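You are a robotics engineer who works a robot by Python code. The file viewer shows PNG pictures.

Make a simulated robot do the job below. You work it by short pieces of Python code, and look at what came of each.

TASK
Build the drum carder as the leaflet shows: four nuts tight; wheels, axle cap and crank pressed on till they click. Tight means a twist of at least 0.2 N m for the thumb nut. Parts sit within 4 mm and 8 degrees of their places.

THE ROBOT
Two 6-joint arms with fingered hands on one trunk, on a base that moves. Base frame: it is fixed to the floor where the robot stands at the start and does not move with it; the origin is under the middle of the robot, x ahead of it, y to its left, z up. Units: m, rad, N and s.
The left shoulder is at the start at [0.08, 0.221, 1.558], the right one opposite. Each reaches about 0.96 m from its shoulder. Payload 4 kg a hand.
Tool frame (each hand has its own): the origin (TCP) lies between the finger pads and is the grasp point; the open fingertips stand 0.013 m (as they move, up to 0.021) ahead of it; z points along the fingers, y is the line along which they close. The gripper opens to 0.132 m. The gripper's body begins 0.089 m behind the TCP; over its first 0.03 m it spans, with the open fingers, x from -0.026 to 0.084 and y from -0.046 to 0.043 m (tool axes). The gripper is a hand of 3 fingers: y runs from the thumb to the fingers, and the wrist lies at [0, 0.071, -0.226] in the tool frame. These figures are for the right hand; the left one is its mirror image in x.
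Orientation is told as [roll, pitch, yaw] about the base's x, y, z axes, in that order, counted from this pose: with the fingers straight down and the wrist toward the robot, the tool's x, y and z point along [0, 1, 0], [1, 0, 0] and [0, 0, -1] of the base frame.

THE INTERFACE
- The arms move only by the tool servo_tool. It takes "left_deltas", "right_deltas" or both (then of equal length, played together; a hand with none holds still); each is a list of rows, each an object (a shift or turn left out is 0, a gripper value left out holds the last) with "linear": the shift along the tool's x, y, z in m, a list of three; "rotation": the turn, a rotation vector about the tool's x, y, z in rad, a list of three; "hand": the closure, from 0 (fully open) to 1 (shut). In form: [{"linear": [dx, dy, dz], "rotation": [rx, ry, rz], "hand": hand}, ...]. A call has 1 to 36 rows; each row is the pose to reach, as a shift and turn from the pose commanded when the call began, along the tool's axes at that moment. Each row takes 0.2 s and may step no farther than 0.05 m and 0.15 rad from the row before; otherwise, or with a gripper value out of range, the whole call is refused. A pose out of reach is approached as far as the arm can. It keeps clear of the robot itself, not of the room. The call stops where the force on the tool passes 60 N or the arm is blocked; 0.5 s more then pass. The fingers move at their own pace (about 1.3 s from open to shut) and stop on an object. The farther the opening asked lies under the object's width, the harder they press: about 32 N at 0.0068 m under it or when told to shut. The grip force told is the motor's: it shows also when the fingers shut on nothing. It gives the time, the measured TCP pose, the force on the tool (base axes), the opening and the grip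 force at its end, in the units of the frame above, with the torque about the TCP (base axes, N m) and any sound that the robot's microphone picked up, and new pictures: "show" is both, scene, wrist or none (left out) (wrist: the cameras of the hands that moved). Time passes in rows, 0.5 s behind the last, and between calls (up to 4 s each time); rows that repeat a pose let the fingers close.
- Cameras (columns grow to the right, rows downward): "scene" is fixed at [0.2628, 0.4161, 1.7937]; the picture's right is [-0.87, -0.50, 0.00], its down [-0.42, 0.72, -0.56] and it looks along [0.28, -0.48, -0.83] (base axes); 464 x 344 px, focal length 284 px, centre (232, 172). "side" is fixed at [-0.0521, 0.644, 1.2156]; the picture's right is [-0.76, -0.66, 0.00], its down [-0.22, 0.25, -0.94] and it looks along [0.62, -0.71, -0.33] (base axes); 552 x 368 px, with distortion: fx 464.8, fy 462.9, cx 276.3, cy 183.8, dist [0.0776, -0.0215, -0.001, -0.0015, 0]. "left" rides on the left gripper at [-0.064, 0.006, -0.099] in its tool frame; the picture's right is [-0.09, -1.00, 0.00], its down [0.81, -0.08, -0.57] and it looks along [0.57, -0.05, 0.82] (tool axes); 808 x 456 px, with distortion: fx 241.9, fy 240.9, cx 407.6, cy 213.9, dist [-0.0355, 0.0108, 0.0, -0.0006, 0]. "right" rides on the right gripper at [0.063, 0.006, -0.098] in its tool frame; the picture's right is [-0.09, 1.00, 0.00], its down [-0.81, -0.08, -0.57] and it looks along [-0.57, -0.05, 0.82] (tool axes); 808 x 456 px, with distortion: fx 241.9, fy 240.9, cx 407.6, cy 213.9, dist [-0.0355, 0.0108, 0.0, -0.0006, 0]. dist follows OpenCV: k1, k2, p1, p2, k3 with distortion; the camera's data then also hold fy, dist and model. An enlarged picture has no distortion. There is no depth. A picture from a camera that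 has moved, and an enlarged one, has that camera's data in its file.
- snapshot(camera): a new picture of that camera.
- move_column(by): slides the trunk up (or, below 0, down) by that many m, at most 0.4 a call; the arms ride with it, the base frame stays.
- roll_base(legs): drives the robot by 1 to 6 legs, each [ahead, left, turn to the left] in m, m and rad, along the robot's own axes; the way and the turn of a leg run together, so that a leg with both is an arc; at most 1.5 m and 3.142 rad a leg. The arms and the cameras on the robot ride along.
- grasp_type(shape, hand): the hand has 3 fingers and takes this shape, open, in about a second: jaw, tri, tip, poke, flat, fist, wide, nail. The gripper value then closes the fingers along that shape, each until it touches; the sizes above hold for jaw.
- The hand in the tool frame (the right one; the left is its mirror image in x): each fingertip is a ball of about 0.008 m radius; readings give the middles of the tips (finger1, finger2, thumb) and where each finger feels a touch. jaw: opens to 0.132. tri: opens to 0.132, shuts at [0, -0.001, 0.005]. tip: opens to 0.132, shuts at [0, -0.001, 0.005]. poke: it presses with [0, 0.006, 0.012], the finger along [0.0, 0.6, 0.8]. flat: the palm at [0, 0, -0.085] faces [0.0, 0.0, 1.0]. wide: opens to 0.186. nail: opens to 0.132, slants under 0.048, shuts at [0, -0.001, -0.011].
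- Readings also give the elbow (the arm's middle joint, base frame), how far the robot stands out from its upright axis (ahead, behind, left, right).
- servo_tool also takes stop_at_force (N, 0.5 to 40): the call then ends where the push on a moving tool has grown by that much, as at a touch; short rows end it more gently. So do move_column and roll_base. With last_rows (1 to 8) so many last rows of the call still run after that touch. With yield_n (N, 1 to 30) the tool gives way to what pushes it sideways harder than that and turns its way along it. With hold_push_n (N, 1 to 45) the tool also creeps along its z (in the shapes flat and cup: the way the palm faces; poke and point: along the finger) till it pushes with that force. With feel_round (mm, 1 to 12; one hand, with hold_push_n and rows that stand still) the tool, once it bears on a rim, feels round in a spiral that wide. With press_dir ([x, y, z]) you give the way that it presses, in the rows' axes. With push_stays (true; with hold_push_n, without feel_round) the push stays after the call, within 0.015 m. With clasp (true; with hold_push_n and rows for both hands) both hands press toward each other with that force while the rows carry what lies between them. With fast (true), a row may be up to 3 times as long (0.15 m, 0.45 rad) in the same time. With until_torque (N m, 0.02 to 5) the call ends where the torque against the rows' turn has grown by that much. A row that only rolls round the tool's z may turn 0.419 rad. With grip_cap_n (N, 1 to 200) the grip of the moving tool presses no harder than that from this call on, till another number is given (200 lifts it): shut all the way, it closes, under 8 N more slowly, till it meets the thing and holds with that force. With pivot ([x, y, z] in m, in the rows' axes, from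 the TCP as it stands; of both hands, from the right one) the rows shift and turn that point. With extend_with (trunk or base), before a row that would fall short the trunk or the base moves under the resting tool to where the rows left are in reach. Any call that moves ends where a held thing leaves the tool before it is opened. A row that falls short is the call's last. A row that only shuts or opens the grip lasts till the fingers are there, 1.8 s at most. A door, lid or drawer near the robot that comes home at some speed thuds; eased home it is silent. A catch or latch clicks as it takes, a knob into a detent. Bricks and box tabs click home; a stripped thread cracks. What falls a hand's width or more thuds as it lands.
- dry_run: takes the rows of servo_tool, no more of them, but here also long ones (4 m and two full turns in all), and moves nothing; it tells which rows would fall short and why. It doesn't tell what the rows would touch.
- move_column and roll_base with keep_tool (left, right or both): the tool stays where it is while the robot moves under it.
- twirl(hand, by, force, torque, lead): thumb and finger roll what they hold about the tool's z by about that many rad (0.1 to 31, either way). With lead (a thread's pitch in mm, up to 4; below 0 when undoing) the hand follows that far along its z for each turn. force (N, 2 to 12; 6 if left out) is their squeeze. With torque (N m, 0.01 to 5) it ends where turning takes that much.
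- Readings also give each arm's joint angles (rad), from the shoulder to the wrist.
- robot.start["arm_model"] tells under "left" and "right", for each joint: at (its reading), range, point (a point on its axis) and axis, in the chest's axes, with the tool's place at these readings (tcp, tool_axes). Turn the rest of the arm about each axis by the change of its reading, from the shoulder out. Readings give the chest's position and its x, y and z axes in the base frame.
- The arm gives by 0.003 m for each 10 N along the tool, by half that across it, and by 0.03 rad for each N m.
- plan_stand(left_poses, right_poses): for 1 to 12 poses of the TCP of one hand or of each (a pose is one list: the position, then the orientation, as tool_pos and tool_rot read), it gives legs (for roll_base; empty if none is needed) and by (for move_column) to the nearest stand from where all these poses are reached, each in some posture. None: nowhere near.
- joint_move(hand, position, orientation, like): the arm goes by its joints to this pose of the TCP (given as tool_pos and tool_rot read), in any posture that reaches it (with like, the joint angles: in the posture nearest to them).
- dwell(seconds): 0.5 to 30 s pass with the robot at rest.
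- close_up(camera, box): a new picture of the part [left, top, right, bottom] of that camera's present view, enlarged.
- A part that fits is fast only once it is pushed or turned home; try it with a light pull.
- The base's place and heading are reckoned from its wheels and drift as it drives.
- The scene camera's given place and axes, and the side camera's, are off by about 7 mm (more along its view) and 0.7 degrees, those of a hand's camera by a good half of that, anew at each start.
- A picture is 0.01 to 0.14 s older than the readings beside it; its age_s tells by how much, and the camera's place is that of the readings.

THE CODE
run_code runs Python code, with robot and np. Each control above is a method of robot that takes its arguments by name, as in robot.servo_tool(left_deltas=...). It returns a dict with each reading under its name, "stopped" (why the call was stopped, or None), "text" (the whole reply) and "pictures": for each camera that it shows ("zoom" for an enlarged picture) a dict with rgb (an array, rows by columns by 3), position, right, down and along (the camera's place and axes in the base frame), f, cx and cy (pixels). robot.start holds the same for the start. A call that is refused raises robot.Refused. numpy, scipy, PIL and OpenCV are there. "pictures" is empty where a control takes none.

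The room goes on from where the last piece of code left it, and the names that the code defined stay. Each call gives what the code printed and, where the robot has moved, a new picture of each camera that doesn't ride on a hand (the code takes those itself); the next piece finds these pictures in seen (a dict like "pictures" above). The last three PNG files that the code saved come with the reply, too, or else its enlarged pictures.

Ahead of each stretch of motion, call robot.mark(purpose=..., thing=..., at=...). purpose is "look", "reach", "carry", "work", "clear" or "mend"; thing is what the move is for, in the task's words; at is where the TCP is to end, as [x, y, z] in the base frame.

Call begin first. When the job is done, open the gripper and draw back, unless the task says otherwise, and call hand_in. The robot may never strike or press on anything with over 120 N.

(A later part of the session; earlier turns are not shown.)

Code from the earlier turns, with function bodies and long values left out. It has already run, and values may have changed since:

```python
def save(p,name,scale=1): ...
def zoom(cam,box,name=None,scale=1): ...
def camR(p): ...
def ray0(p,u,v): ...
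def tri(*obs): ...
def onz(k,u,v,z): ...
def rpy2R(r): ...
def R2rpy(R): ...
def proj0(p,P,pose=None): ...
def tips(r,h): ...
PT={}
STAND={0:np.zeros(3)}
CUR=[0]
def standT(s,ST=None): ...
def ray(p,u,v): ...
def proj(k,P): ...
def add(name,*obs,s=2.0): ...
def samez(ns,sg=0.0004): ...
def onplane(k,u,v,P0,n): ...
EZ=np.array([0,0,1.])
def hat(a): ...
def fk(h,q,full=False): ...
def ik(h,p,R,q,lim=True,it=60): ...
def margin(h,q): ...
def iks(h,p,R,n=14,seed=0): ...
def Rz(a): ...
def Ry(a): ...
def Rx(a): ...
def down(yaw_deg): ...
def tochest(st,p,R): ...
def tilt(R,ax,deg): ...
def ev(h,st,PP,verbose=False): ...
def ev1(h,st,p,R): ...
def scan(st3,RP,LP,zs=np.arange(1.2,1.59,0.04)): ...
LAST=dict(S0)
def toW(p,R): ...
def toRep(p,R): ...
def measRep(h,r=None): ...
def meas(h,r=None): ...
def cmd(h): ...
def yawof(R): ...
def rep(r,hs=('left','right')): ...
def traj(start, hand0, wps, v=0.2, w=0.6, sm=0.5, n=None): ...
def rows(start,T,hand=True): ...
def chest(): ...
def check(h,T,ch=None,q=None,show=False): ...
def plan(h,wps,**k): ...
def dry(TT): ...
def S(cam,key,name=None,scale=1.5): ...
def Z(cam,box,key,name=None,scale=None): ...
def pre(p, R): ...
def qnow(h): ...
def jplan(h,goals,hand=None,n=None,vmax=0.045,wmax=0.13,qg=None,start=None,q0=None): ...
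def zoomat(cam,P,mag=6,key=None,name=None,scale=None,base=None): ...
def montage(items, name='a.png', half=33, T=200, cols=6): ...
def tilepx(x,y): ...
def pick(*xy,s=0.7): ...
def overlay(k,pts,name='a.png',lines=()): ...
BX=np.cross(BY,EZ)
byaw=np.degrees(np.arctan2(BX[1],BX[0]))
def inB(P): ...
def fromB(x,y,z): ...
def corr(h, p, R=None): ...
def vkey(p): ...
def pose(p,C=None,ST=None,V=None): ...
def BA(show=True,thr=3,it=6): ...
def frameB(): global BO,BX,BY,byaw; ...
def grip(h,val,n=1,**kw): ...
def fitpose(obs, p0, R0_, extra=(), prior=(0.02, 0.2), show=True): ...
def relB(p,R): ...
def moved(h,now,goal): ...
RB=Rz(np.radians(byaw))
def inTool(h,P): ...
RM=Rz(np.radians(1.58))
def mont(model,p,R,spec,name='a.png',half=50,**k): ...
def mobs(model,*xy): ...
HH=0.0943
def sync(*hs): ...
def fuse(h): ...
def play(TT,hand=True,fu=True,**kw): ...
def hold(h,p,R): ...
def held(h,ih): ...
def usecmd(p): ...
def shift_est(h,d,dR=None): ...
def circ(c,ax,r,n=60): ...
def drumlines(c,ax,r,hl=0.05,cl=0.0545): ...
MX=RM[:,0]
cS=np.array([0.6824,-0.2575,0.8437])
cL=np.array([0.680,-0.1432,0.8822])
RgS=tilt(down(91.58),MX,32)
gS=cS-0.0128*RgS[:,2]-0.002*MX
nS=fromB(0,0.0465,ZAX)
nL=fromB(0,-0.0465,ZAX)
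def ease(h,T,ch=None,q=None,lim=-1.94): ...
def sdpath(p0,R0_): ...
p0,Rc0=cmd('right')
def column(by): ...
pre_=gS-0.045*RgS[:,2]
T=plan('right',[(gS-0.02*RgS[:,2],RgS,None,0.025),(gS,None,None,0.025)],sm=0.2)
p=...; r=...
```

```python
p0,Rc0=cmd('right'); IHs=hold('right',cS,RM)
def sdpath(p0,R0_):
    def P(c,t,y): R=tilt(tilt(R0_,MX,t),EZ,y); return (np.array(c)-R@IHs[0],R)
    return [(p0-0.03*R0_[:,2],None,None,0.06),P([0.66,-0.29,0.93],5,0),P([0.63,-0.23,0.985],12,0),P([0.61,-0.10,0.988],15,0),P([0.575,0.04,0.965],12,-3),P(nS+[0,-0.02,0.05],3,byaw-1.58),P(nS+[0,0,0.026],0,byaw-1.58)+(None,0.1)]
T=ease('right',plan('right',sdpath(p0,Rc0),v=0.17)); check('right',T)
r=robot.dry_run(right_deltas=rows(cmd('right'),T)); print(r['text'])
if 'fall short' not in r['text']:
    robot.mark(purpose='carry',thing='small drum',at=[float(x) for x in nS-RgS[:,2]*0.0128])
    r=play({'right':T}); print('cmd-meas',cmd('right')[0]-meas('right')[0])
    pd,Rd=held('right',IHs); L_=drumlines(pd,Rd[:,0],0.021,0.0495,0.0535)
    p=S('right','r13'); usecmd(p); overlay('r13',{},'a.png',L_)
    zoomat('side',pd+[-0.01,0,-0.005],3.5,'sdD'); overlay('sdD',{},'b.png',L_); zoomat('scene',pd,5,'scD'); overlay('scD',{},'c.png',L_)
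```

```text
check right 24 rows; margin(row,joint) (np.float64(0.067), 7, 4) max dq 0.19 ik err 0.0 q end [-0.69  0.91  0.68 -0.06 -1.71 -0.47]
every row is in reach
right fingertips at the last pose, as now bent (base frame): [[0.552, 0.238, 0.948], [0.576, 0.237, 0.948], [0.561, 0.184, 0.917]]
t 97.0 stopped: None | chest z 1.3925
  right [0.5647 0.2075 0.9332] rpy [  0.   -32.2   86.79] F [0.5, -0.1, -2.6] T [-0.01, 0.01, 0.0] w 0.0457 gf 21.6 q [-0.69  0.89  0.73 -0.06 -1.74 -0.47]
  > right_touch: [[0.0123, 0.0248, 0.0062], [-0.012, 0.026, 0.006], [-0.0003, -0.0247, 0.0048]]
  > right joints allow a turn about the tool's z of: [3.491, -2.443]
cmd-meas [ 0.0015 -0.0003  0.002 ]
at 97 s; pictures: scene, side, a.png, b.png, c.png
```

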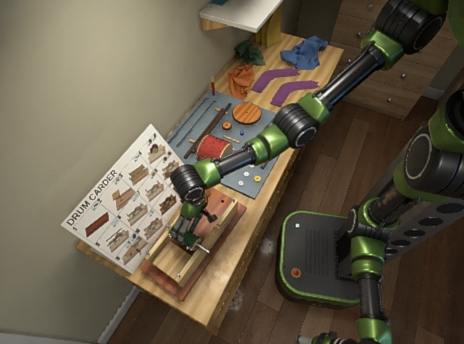

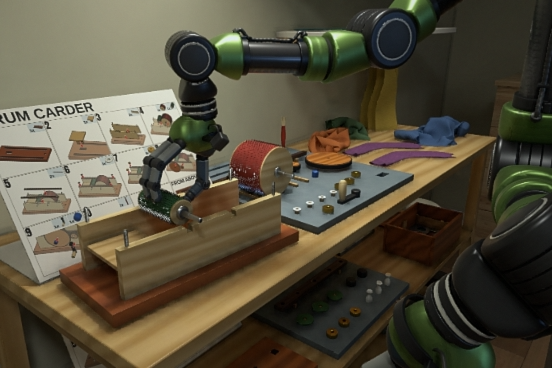

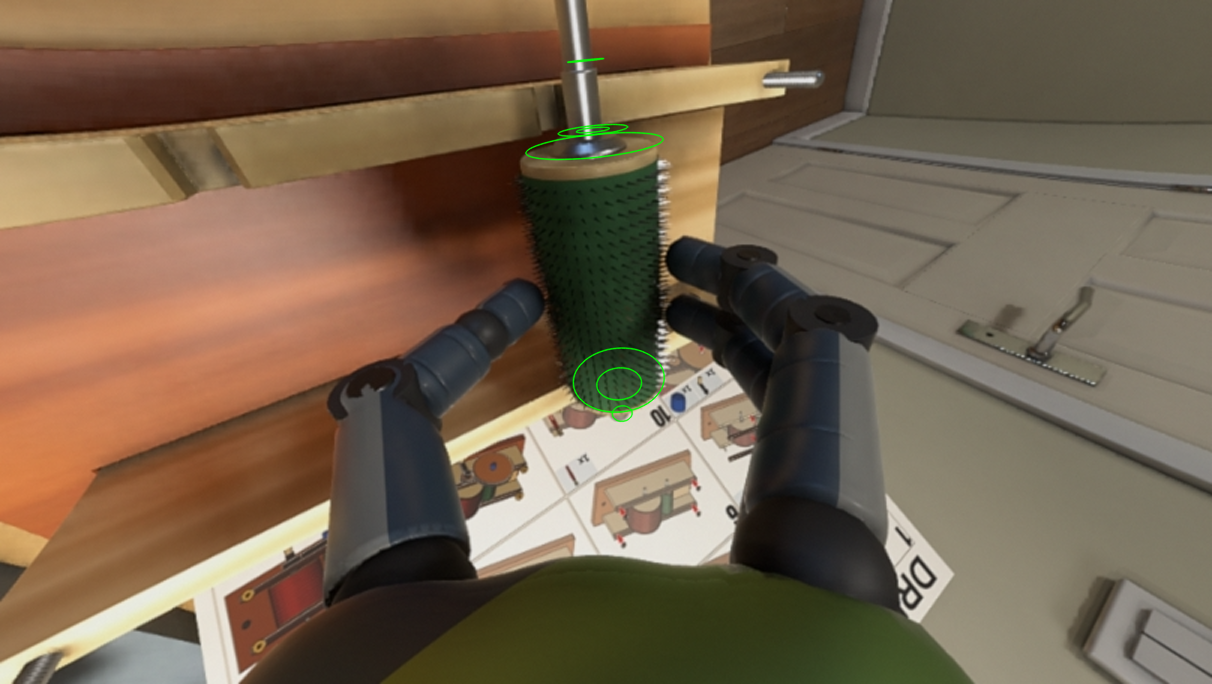

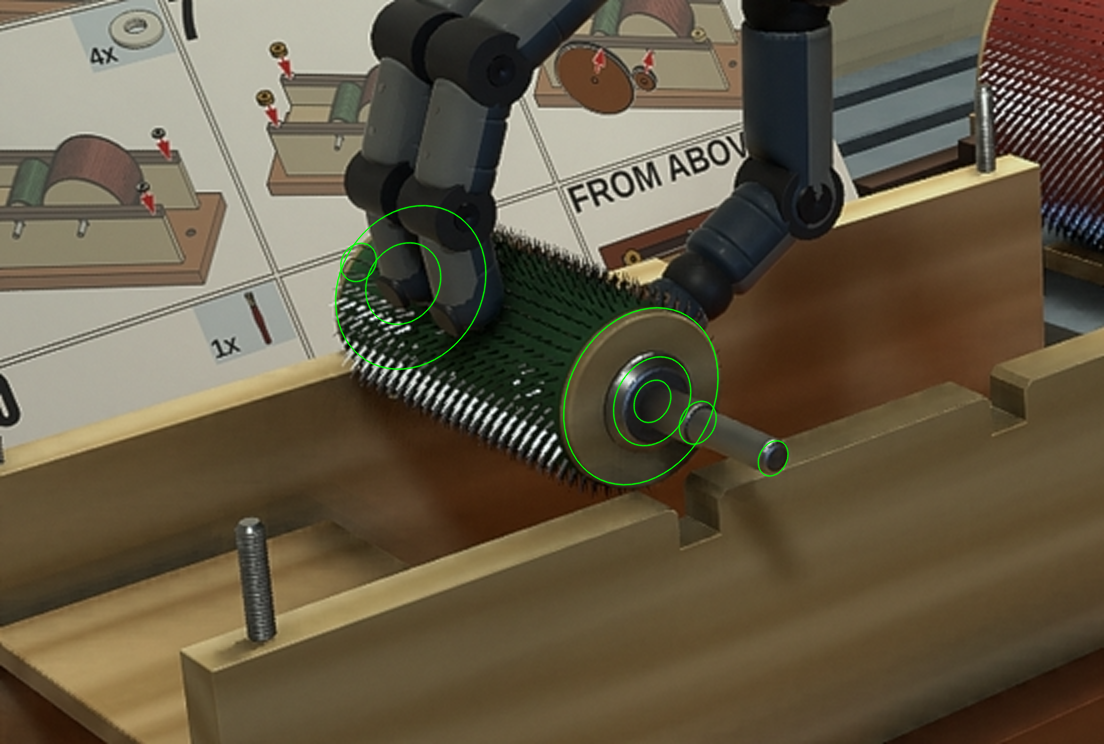

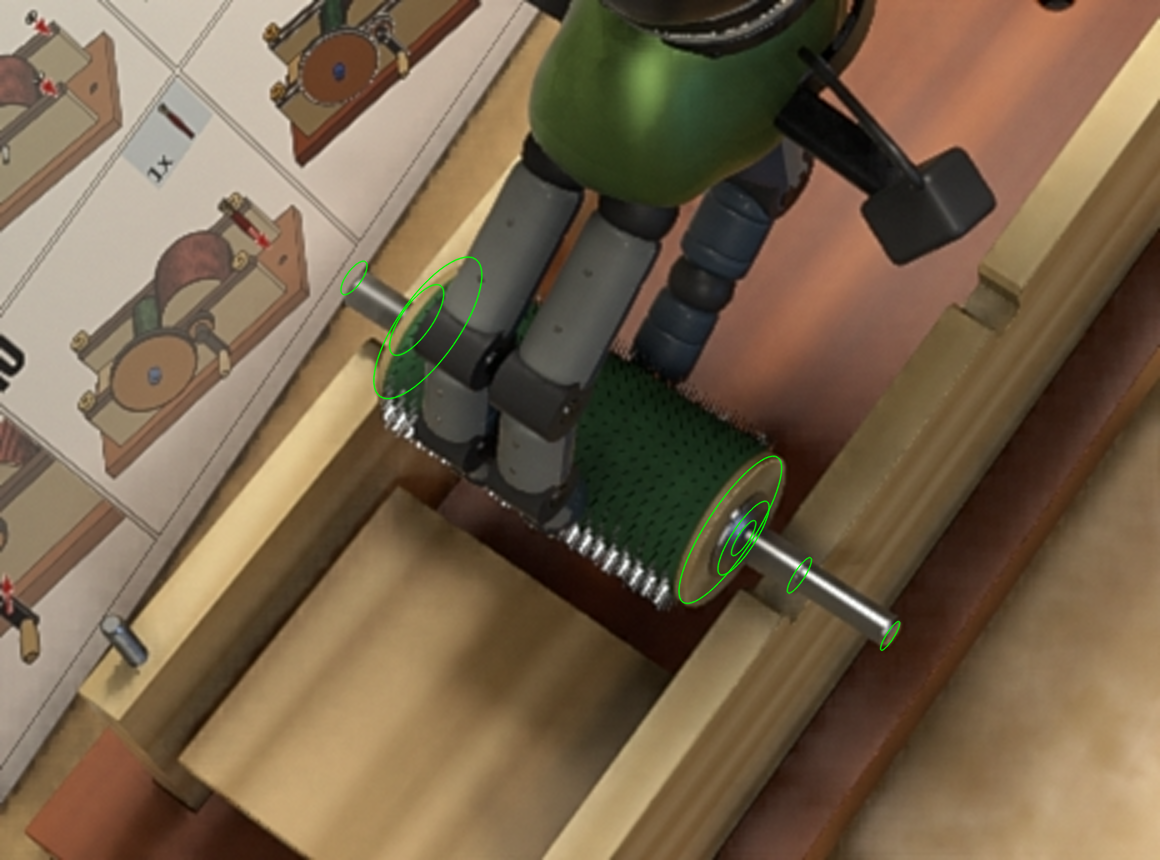

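```python
DM=dict(tip=(-0.0975,0,0),back=(0.074,0,0),step=(-0.071,0,0),root=(-0.0535,0,0))
ZT=HH-0.014
items=[(c,n,pd+Rd@np.array(DM[n])) for c,n in [('side','tip'),('side','root'),('scene','tip'),('scene','back'),('scene','root'),('scene','step')]]
items+=[('side','Fn',fromB(-0.069,0.0465+0.0072,ZT)),('side','Fn2',fromB(-0.069,0.0465-0.0072,ZT)),('scene','Ff',fromB(-0.055,0.0465+0.0072,ZT)),('scene','Bf',fromB(0.069,0.0465+0.0072,ZT)),('scene','BLn',fromB(0.055,0.165,ZT)),('scene','FLf',fromB(-0.055,0.165,ZT))]
montage(items,'a.png',half=25)
```

```text
at 97 s; pictures: a.png
```

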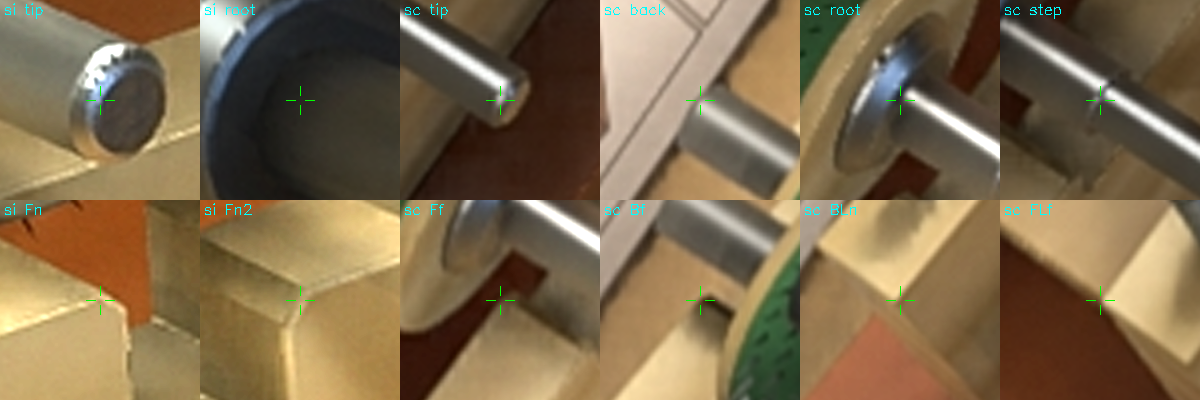

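```python
obs=mobs(DM,(128,102),(513,101),(706,118),(897,108),(1106,102))
pd2,Rd2=fitpose(obs,pd,Rd,prior=(0.01,np.array([0.001,0.05,0.05]))); print(relB(pd,Rd),relB(pd2,Rd2))
montage(items[:6],'a.png',half=25)
r=robot.snapshot(camera='right'); print({k:r[k] for k in r if k.startswith('right_') or k=='time_s'})
zoomat('side',pd+[-0.01,0,-0.005],3.5,'sdD2'); overlay('sdD2',{},'b.png',L_)
```

```text
res px [-1.4  0.1 -0.4 -0.4 -0.8  0.2  3.  -0.9  1.   0.1] extra []
(array([ -0.3,  46.6, 100.4]), array([ 0.02, -0.01,  0.02])) (array([-1.5, 47. , 99.2]), array([-0.01,  0.66,  0.8 ]))
{}
at 97 s; pictures: a.png, b.png
```

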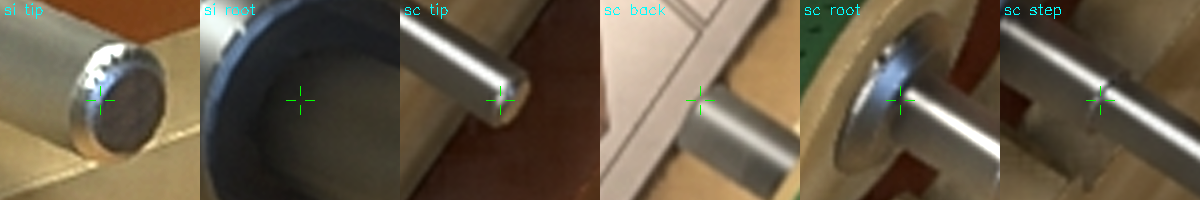

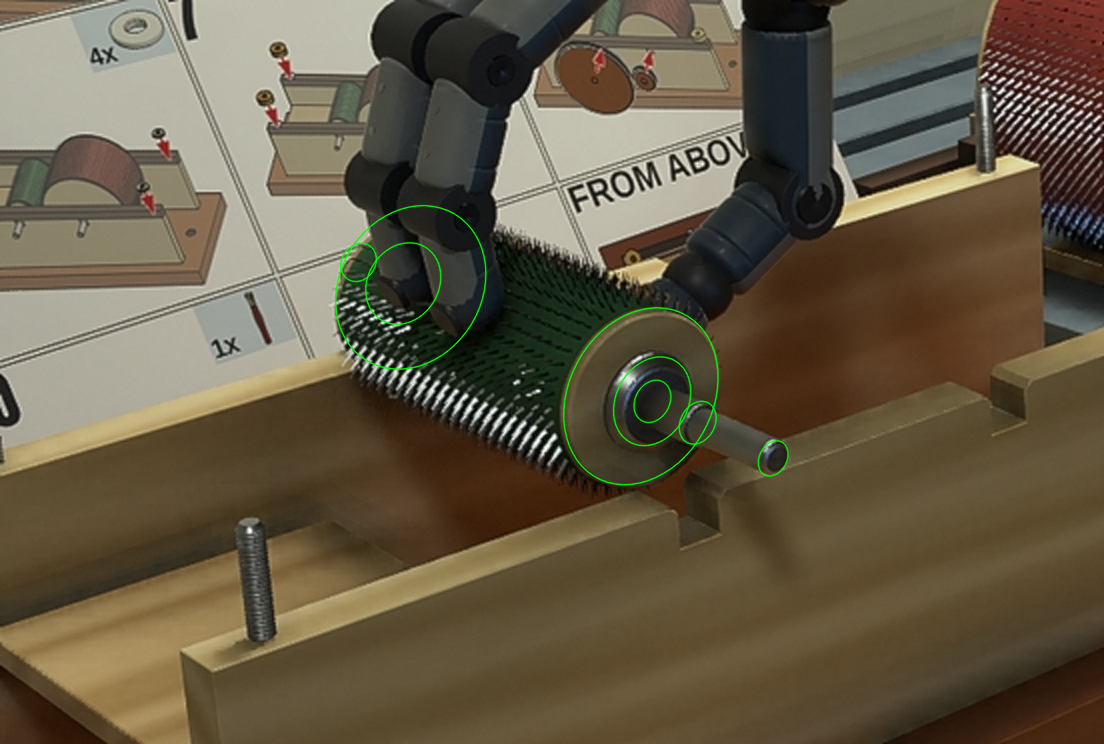

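```python
DM['tip']=(-0.0985,0,0)
pd2=pd2+0.0008*BX
p1,R1=moved('right',(pd2,Rd2),(nS+[0,0,0.018],RB))
T=plan('right',[(p1,R1,None,0.02),(p1-[0,0,0.0215],None,None,0.025)],sm=0.2); check('right',T)
r=play({'right':T},stop_at_force=6,fu=False)
L_=drumlines(nS,BX,0.021,0.0495,0.0535)
zoomat('side',nS+[-0.01,0,0],4,'sdD3'); overlay('sdD3',{},'a.png',L_); zoomat('scene',nS,6,'scD3'); overlay('scD3',{},'b.png',L_)
```

```text
check right 7 rows; margin(row,joint) (np.float64(0.291), 1, 4) max dq 0.02 ik err 0.0 q end [-0.69  0.91  0.61 -0.07 -1.64 -0.45]
t 99.3 stopped: stopped in row 7 (right hand): the force on the tool changed by as much as was asked; the commanded pose now lies on the row's line, as far along as the tool got | chest z 1.3925
  right [0.565  0.2078 0.909 ] rpy [ -0.86 -31.91  86.73] F [0.1, -0.1, 1.3] T [-0.03, -0.04, 0.03] w 0.0457 gf 21.9 q [-0.7   0.9   0.64 -0.07 -1.66 -0.44]
  > right_touch: [[0.0121, 0.0249, 0.0063], [-0.0126, 0.0248, 0.0057], [0.0007, -0.0248, 0.0047]]
  > right joints allow a turn about the tool's z of: [3.491, -2.443]
  > stopped in row 7 (right hand): the force on the tool changed by as much as was asked; the commanded pose now lies on the row's line, as far along as the tool got
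  (on line) [0.5666 0.2066 0.909 ]
at 99 s; pictures: scene, side, a.png, b.png
```

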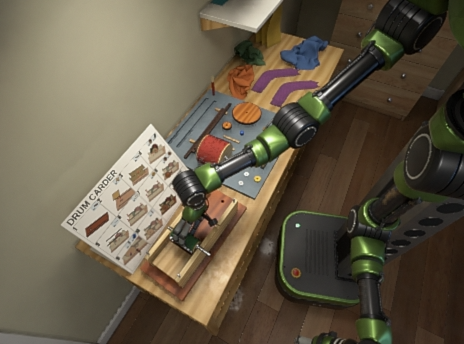

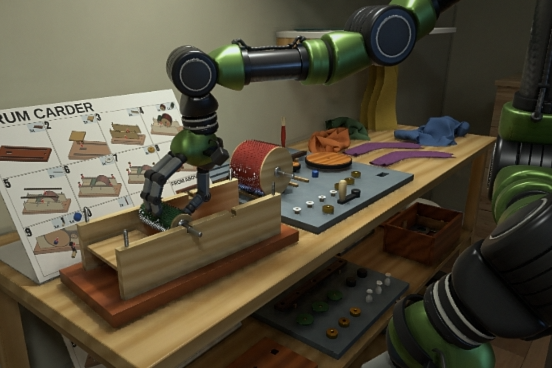

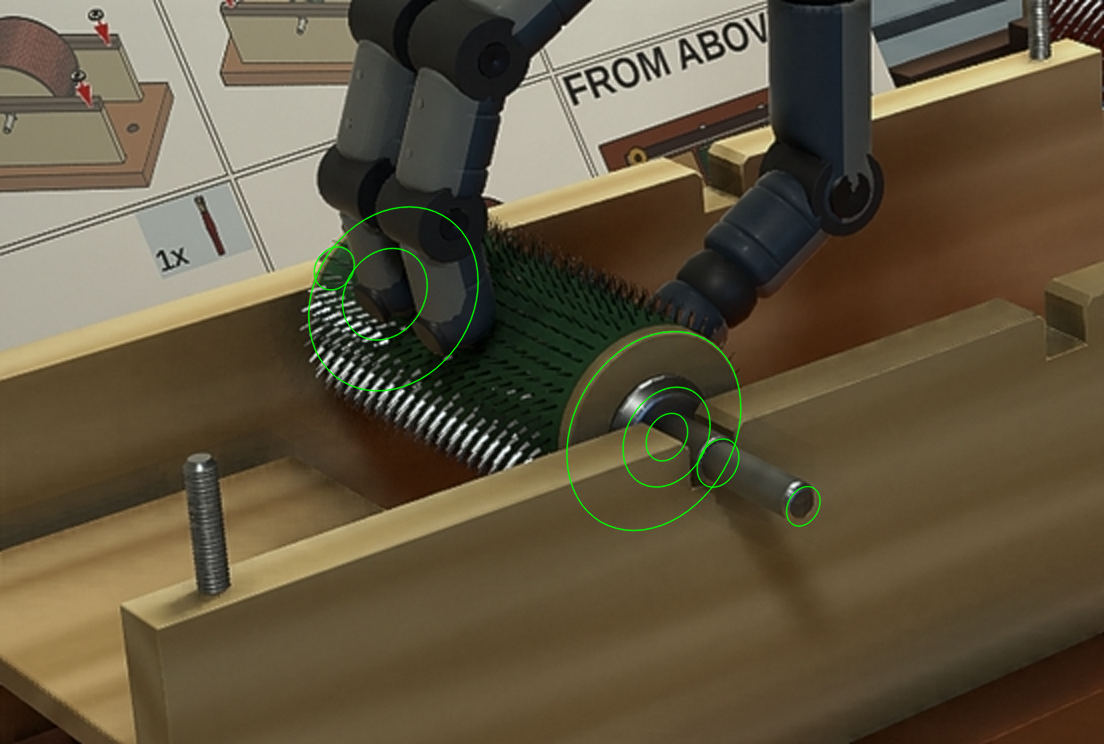

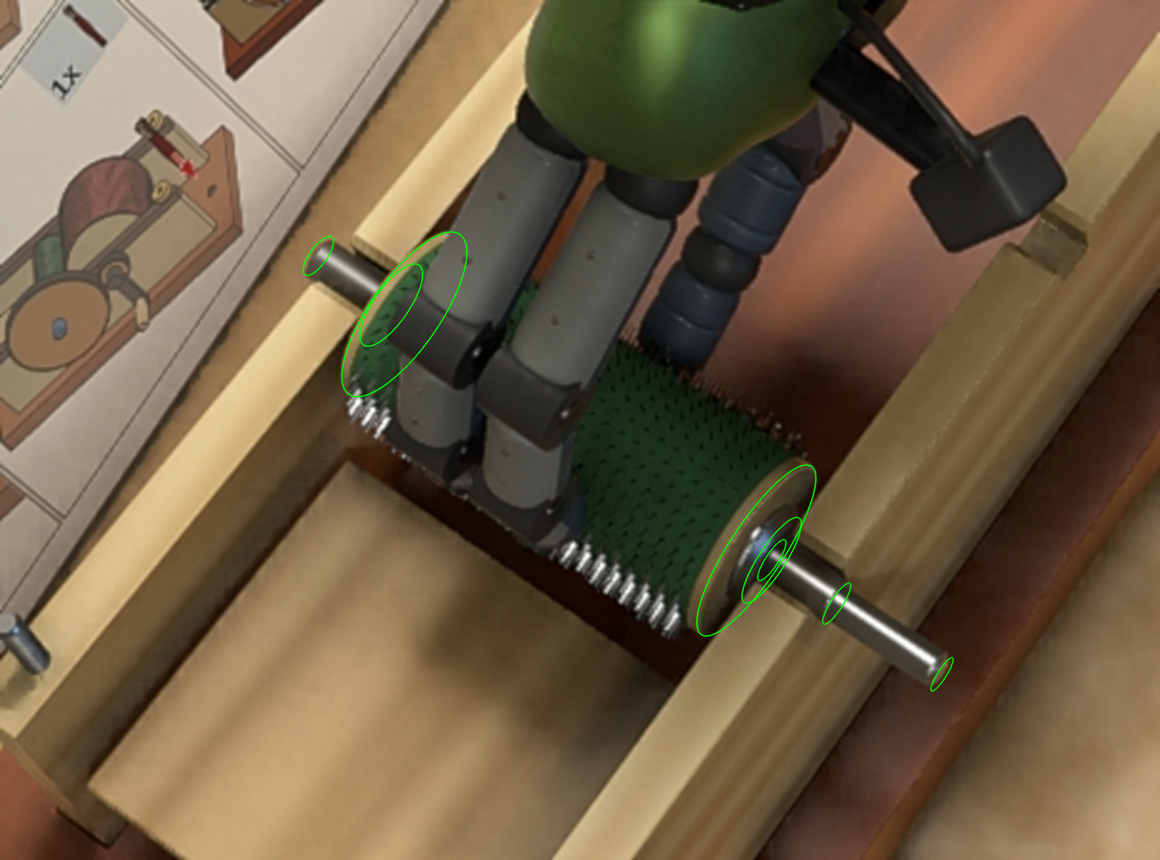

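```python
p0,Rc0=cmd('right'); gL=cL+[0,0,0.040]; RgL=down(181.58)
T=ease('right',plan('right',[(p0+[0,0,0.001],None,0.55),(p0-0.05*Rc0[:,2],None,None,0.12),([0.585,0.05,0.975],tilt(down(125),MX,20),0.3),([0.655,-0.12,0.995],tilt(down(172),MX,4),0.06),(gL+[0,0,0.055],RgL),(gL,None,None,0.07)],v=0.2)); check('right',T)
r=robot.dry_run(right_deltas=rows(cmd('right'),T)); print(r['text'])
if 'fall short' not in r['text']:
    robot.mark(purpose='reach',thing='large drum',at=[float(x) for x in gL])
    r=play({'right':T}); print('cmd-meas',cmd('right')[0]-meas('right')[0],LAST['right_fingertips'])
    p=S('right','r14'); usecmd(p); overlay('r14',['w4','w3','w2','railhole1','hole'],'a.png',drumlines(cL,MX,0.060,0.0495,0.0535)[:2])
    zoomat('side',gL,4,'sdL','b.png')
```

```text
check right 25 rows; margin(row,joint) (np.float64(0.067), 8, 4) max dq 0.16 ik err 0.0 q end [-0.28  0.28  1.71 -0.38 -1.4  -2.58]
every row is in reach
right fingertips at the last pose, as now bent (base frame): [[0.646, -0.155, 0.918], [0.645, -0.131, 0.918], [0.706, -0.142, 0.92]]
t 104.8 stopped: None | chest z 1.3931
  right [ 0.6805 -0.1443  0.9224] rpy [  -0.11    0.   -178.2 ] F [-0.6, 0.9, 0.2] T [0.01, 0.0, -0.01] w 0.124 gf 0.1 q [-0.28  0.28  1.72 -0.38 -1.41 -2.58]
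  > right joints allow a turn about the tool's z of: [1.222, -0.349]
cmd-meas [-0.0004  0.001  -0.0002] [[0.0121, 0.0697, 0.0048], [-0.0117, 0.07, 0.0051], [0.0, -0.0714, 0.0039]]
at 105 s; pictures: scene, side, a.png, b.png
```

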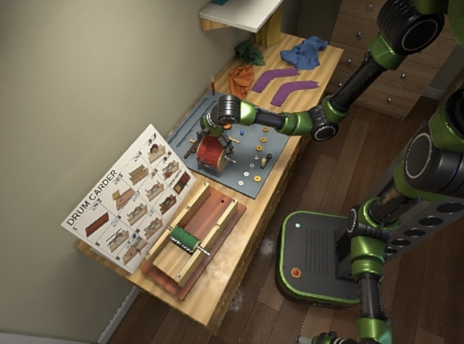

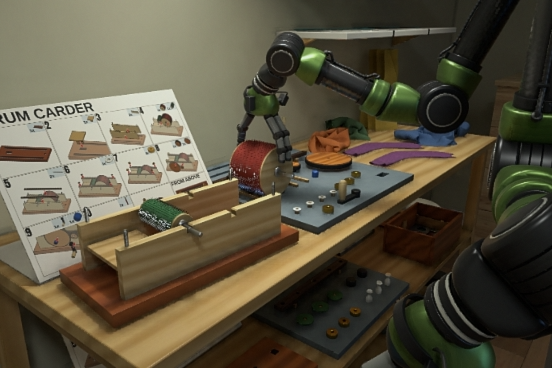

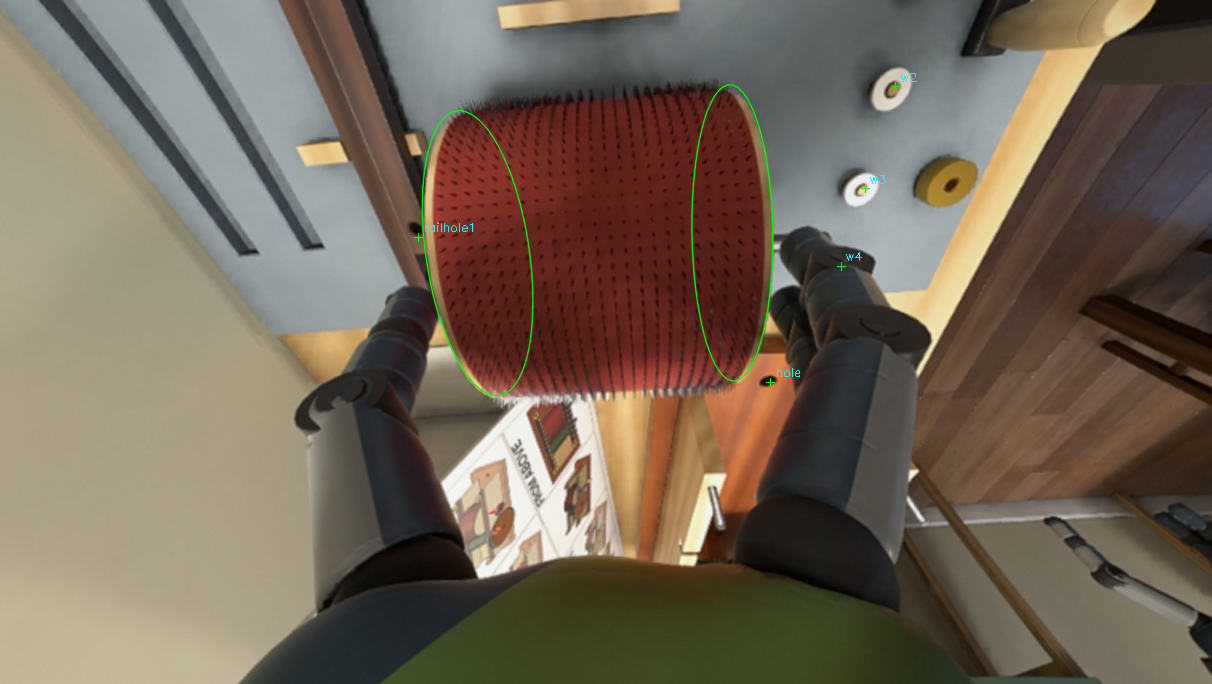

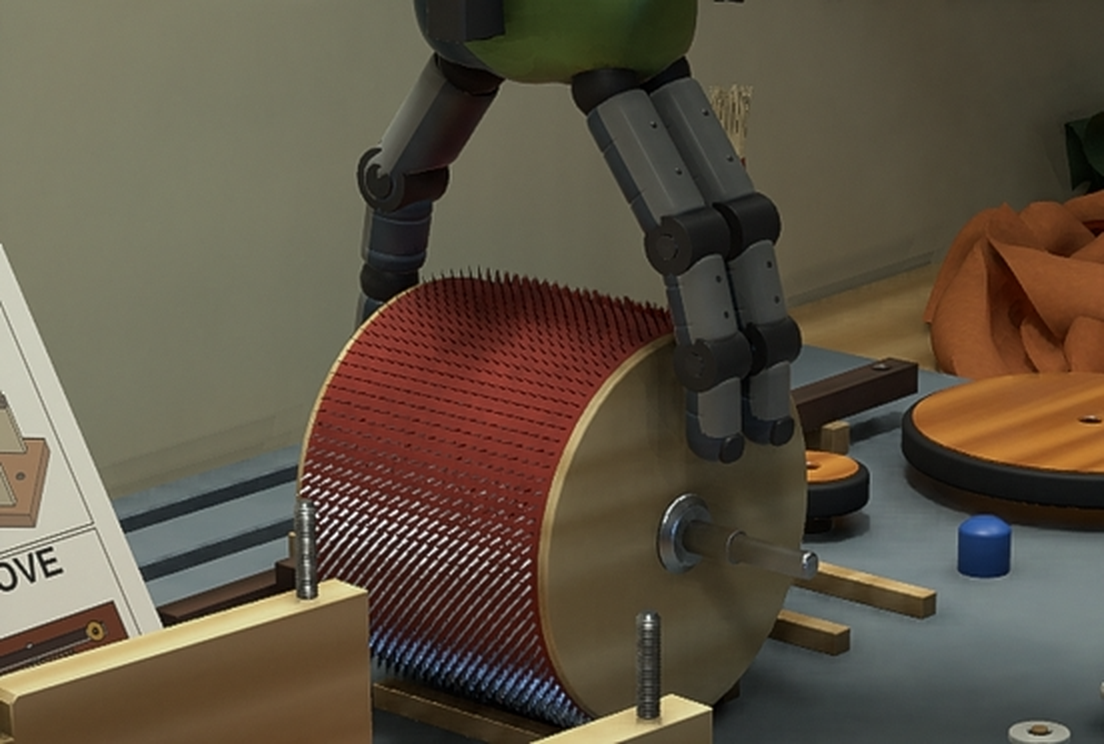

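```python
p,R=cmd('right'); r=play({'right':[(p,R,0.15),(p,R,0.25),(p,R,0.36),(p,R,0.4),(p,R,0.4)]},grip_cap_n=200); print(LAST['right_fingertips'])
p0,Rc0=cmd('right'); IHl=hold('right',cL,RM); Rp=Rz(np.radians(byaw-1.58))@Rc0; hv=nL-Rp@IHl[0]
T=ease('right',plan('right',[(p0+[0,0,0.03],None,None,0.07),(p0+[-0.03,0.01,0.11],None),([0.575,-0.04,1.045],Rp),(hv+[0,-0.02,0.105],None),(hv+[0,-0.002,0.08],None,None,0.1),(hv+[0,-0.002,0.037],None,None,0.06)],v=0.16)); check('right',T)
r=robot.dry_run(right_deltas=rows(cmd('right'),T)); print(r['text']); print(np.array([t[0] for t in T]))
```

```text
t 106.8 stopped: None | chest z 1.393
  right [ 0.6808 -0.1445  0.9219] rpy [  -0.06   -0.23 -178.15] F [1.1, 0.5, -0.1] T [0.0, 0.09, -0.03] w 0.0952 gf 32.2 q [-0.28  0.28  1.72 -0.38 -1.41 -2.58]
  > left_mean force: [-0.05, 0.09, 0.12]
  > right_mean force: [0.3, -0.11, -0.13]
  > right_touch: [[0.0119, 0.0519, 0.006], [-0.0109, 0.0517, 0.0059], [-0.0003, -0.0488, 0.0041]]
  > right joints allow a turn about the tool's z of: [1.222, -0.349]
[[0.0134, 0.0571, 0.0066], [-0.0112, 0.056, 0.006], [-0.0003, -0.0541, 0.0031]]
 check right 21 rows; margin(row,joint) (np.float64(0.186), 9, 4) max dq 0.12 ik err 0.0 q end [-0.77  0.7   1.19 -0.64 -1.58 -2.06]
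every row is in reach
right fingertips at the last pose, as now bent (base frame): [[0.503, 0.111, 0.971], [0.506, 0.135, 0.971], [0.615, 0.117, 0.973]]
[[ 0.6802 -0.1436  0.9251]
 [ 0.6802 -0.1436  0.9331]
 [ 0.6787 -0.1431  0.9484]
 [ 0.6728 -0.1411  0.9706]
 [ 0.6627 -0.1377  0.9988]
 [ 0.6501 -0.1294  1.0209]
 [ 0.6336 -0.1125  1.034 ]
 [ 0.6141 -0.0886  1.0383]
 [ 0.5955 -0.0652  1.0415]
 [ 0.5807 -0.0385  1.0438]
 [ 0.5729 -0.0091  1.0447]
 [ 0.5702  0.0224  1.0445]
 [ 0.5678  0.0525  1.0443]
 [ 0.5657  0.082   1.0424]
 [ 0.5644  0.1037  1.0344]
 [ 0.5641  0.1143  1.0221]
 [ 0.5641  0.1184  1.0086]
 [ 0.5641  0.1187  0.9966]
 [ 0.5641  0.1187  0.9853]
 [ 0.5641  0.1187  0.9785]
 [ 0.5641  0.1187  0.976 ]]
at 107 s; pictures: scene, side
```

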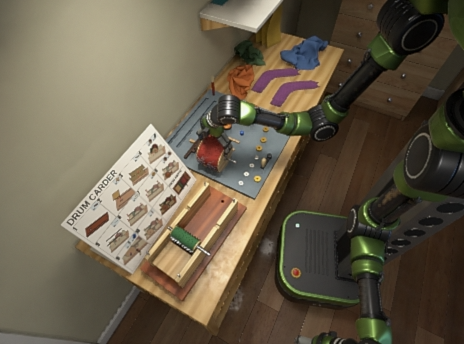

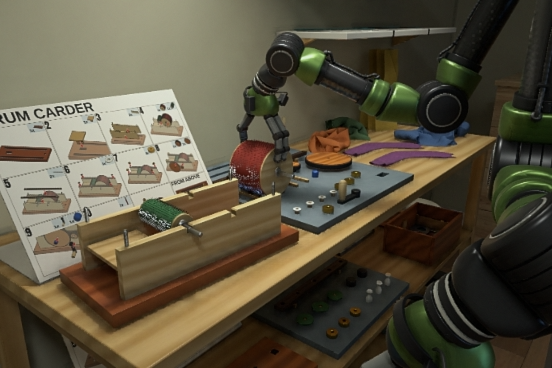

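```python
robot.mark(purpose='carry',thing='large drum',at=[float(x) for x in hv])
r=play({'right':T},fu=False); print('cmd-meas',cmd('right')[0]-meas('right')[0])
pd,Rd=held('right',IHl); pd=pd-[0,0,0.002]; L_=drumlines(pd,Rd[:,0],0.060,0.0495,0.0535)
zoomat('side',pd+[-0.01,0,-0.005],3.5,'sdD'); overlay('sdD',{},'b.png',L_); zoomat('scene',pd,5,'scD'); overlay('scD',{},'c.png',L_)
mont(DM,pd,Rd,[('side','tip root step'),('scene','tip back root')],half=40)
```

```text
t 112.0 stopped: None | chest z 1.3932
  right [0.5635 0.118  0.9779] rpy [ -0.06  -0.17 176.86] F [0.7, 0.7, -4.9] T [0.0, -0.01, 0.0] w 0.0949 gf 32.3 q [-0.77  0.69  1.21 -0.64 -1.59 -2.07]
  > right_touch: [[0.0121, 0.0522, 0.006], [-0.0109, 0.0524, 0.0068], [0.0, -0.0481, 0.0039]]
  > right joints allow a turn about the tool's z of: [0.873, -0.873]
cmd-meas [ 0.0007  0.0007 -0.0019]
at 112 s; pictures: scene, side, b.png, c.png, a.png
```

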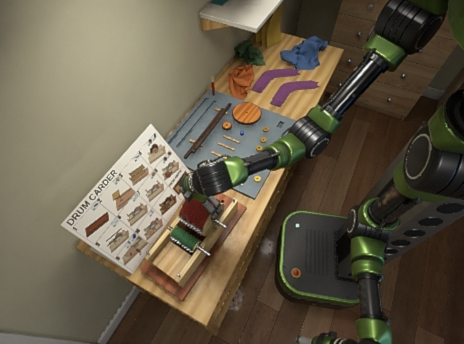

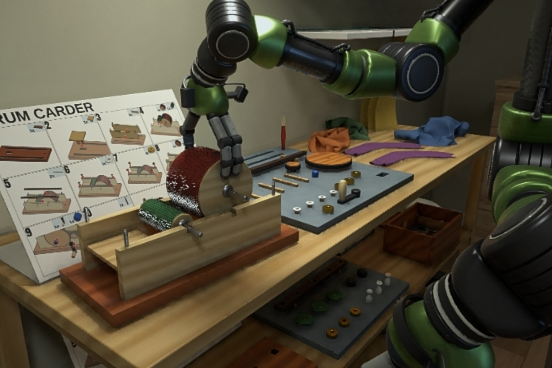

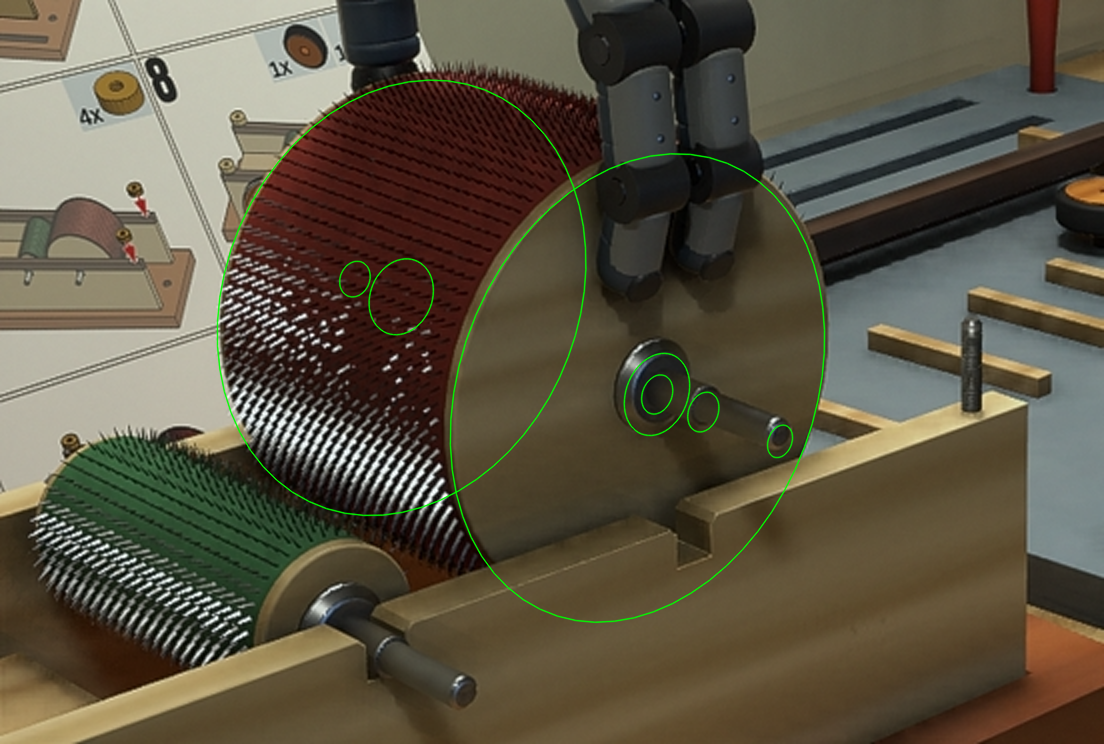

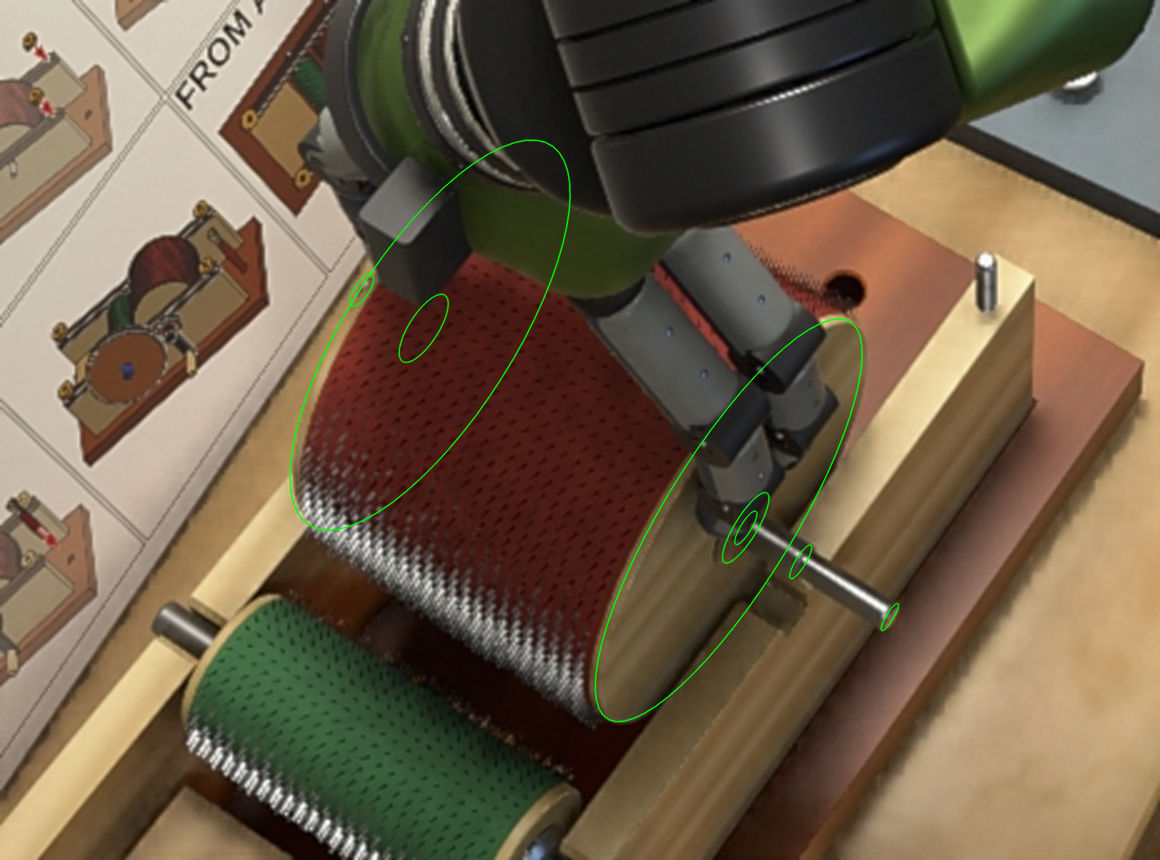

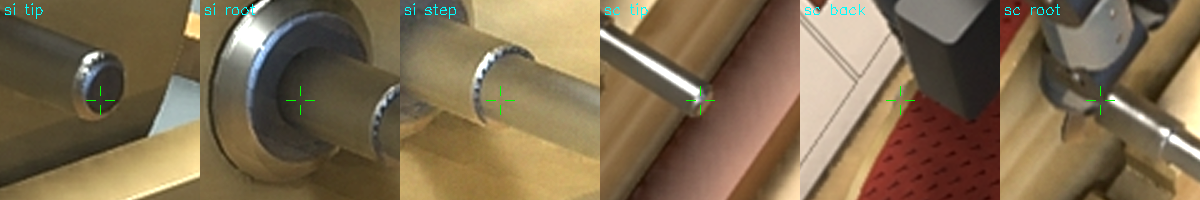

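```python
obs=mobs(DM,(106,88),(308,88),(505,86),(701,100))
pd2,Rd2=fitpose(obs,pd,Rd,prior=(0.003,np.array([0.001,0.005,0.005]))); print(relB(pd,Rd),relB(pd2,Rd2))
p1,R1=moved('right',(pd2,Rd2),(nL+[0,0,0.02],RB))
T=plan('right',[(p1,R1,None,0.025),(p1-[0,0,0.025],None,None,0.025)],sm=0.2)
r=play({'right':T},stop_at_force=8,fu=False)
L_=drumlines(nL,BX,0.060,0.0495,0.0535)
zoomat('side',nL+[-0.01,0,0],3.5,'sdD3'); overlay('sdD3',{},'a.png',L_); zoomat('scene',nL,5,'scD3'); overlay('scD3',{},'b.png',L_)
```

```text
res px [-0.  -0.2 -0.9 -0.1  0.3  0.6  1.  -0.6] extra []
(array([  0.1, -48.5, 109.8]), array([-0.,  0., -0.])) (array([ -0.8, -48.7, 111.5]), array([-0.  ,  0.01, -0.06]))
t 114.3 stopped: None | chest z 1.394
  right [0.5636 0.1203 0.9405] rpy [ -0.11  -0.23 176.74] F [-0.3, 0.0, 2.4] T [0.02, 0.14, 0.07] w 0.0947 gf 32.3 q [-0.77  0.68  1.12 -0.64 -1.51 -2.01]
  > right_touch: [[0.0122, 0.0513, 0.0054], [-0.0119, 0.0529, 0.005], [0.0006, -0.0484, 0.004]]
  > right joints allow a turn about the tool's z of: [1.047, -0.873]
at 114 s; pictures: scene, side, a.png, b.png
```

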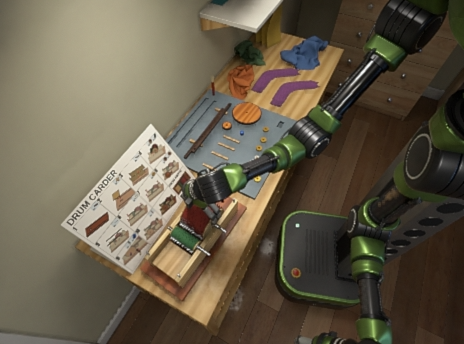

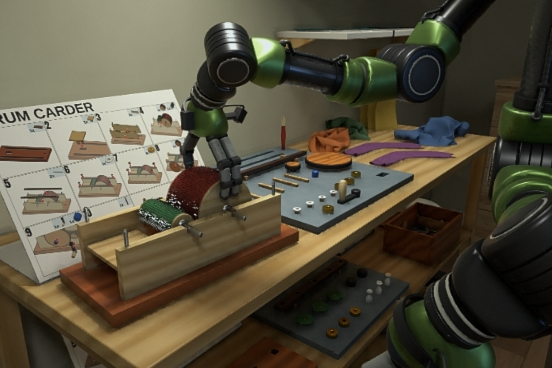

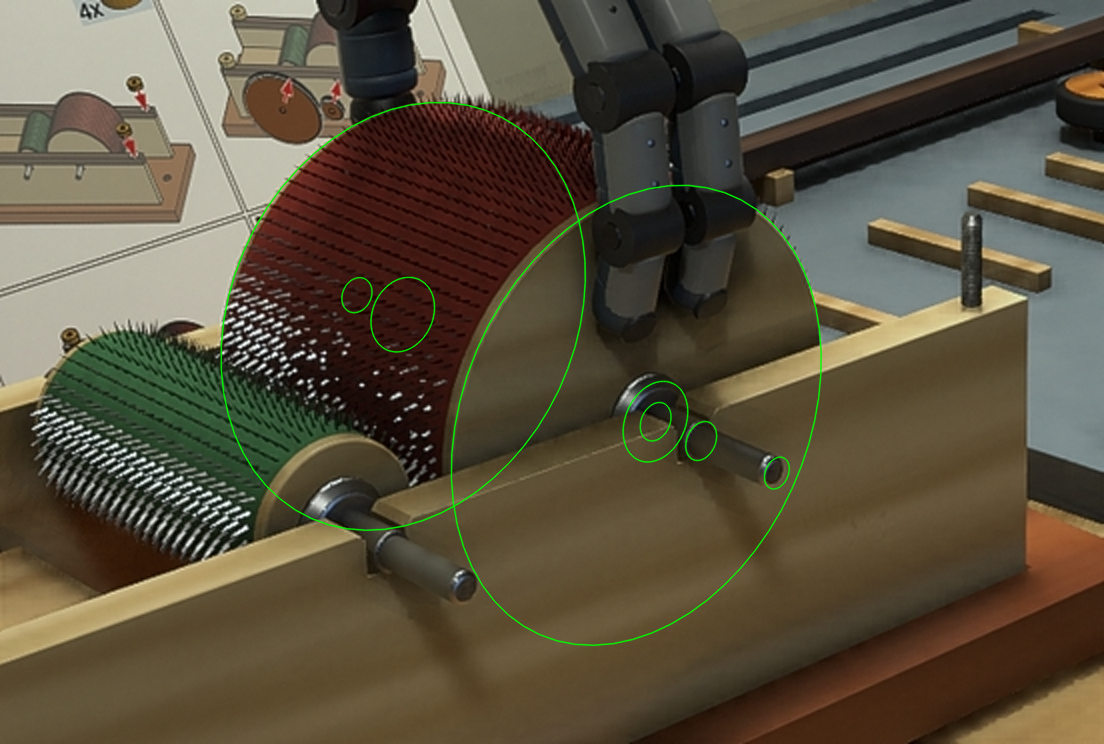

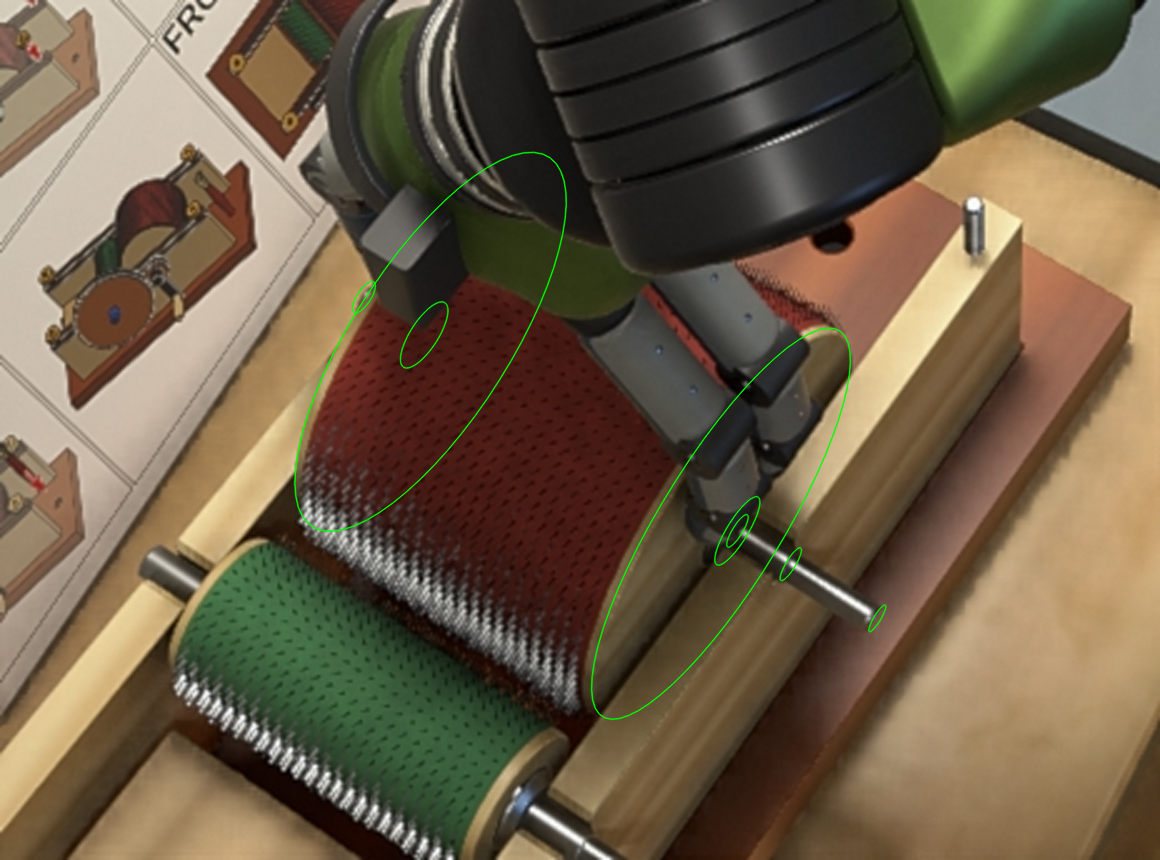

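```python
p0,Rc0=cmd('right'); DY=0.125
T=ease('right',plan('right',[(p0+[0,0,0.004],None,0.1),(p0+[0,0,0.06],None,None,0.12),([0.62,-0.08,0.99],None,0.4),([0.75,-0.28,0.94],down(181.58),0.75),([0.787,-0.198-DY,0.90],None)],v=0.22)); check('right',T)
r=robot.dry_run(right_deltas=rows(cmd('right'),T)); print(r['text'])
def drive(dx,dy,dth=0.,**kw):
    th0=LAST['robot x, y, heading'][2]+STAND[CUR[0]][2]; D=Rz(-th0)[:2,:2]@np.array([dx,dy])
    al=Rz(-dth/2)[:2,:2]@D/(np.sinc(dth/2/np.pi))
    r=robot.roll_base(legs=[[float(al[0]),float(al[1]),float(dth)]],**kw)
    s=max(STAND)+1; STAND[s]=STAND[CUR[0]].copy(); CUR[0]=s; rep(r); sync(); print(r['robot x, y, heading']); return r
if 'fall short' not in r['text']:
    robot.mark(purpose='reach',thing='rail',at=[0.787,-0.198,0.84])
    r=play({'right':T})
    if not r['stopped']:
        r=drive(0,DY); S('right','r15','a.png')
```

```text
check right 19 rows; margin(row,joint) (np.float64(0.039), 18, 5) max dq 0.13 ik err 0.0 q end [ 0.16  0.33  1.57 -0.12 -1.21 -2.96]
every row is in reach
right fingertips at the last pose, as now bent (base frame): [[0.726, -0.336, 0.896], [0.726, -0.312, 0.896], [0.837, -0.321, 0.897]]
t 120.3 stopped: None | chest z 1.3943
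  right [ 0.7854 -0.3234  0.9006] rpy [   0.     -0.17 -178.49] F [-0.5, -0.1, -0.6] T [0.0, 0.03, 0.0] w 0.0325 gf 0.0 q [ 0.16  0.32  1.59 -0.12 -1.22 -2.96]
  > right joints allow a turn about the tool's z of: [1.745, 0.0]
t 122.1 stopped: None | chest z 1.3942
  left [0.0697 0.4041 0.8244] rpy [   0.34    0.06 -172.02] F [-0.1, 0.7, 0.1] T [-0.02, 0.02, 0.0] w 0.1033 gf 0.1 q [ 1.49 -0.22  2.    0.72 -1.82  1.6 ]
  right [ 0.7861 -0.1982  0.9014] rpy [   0.11   -0.17 -178.49] F [0.6, -0.1, -0.3] T [-0.02, 0.01, 0.03] w 0.0325 gf 0.2 q [ 0.16  0.32  1.59 -0.12 -1.22 -2.96]
[0.0776, -0.1232, 0.364]
at 122 s; pictures: scene, side, a.png
```

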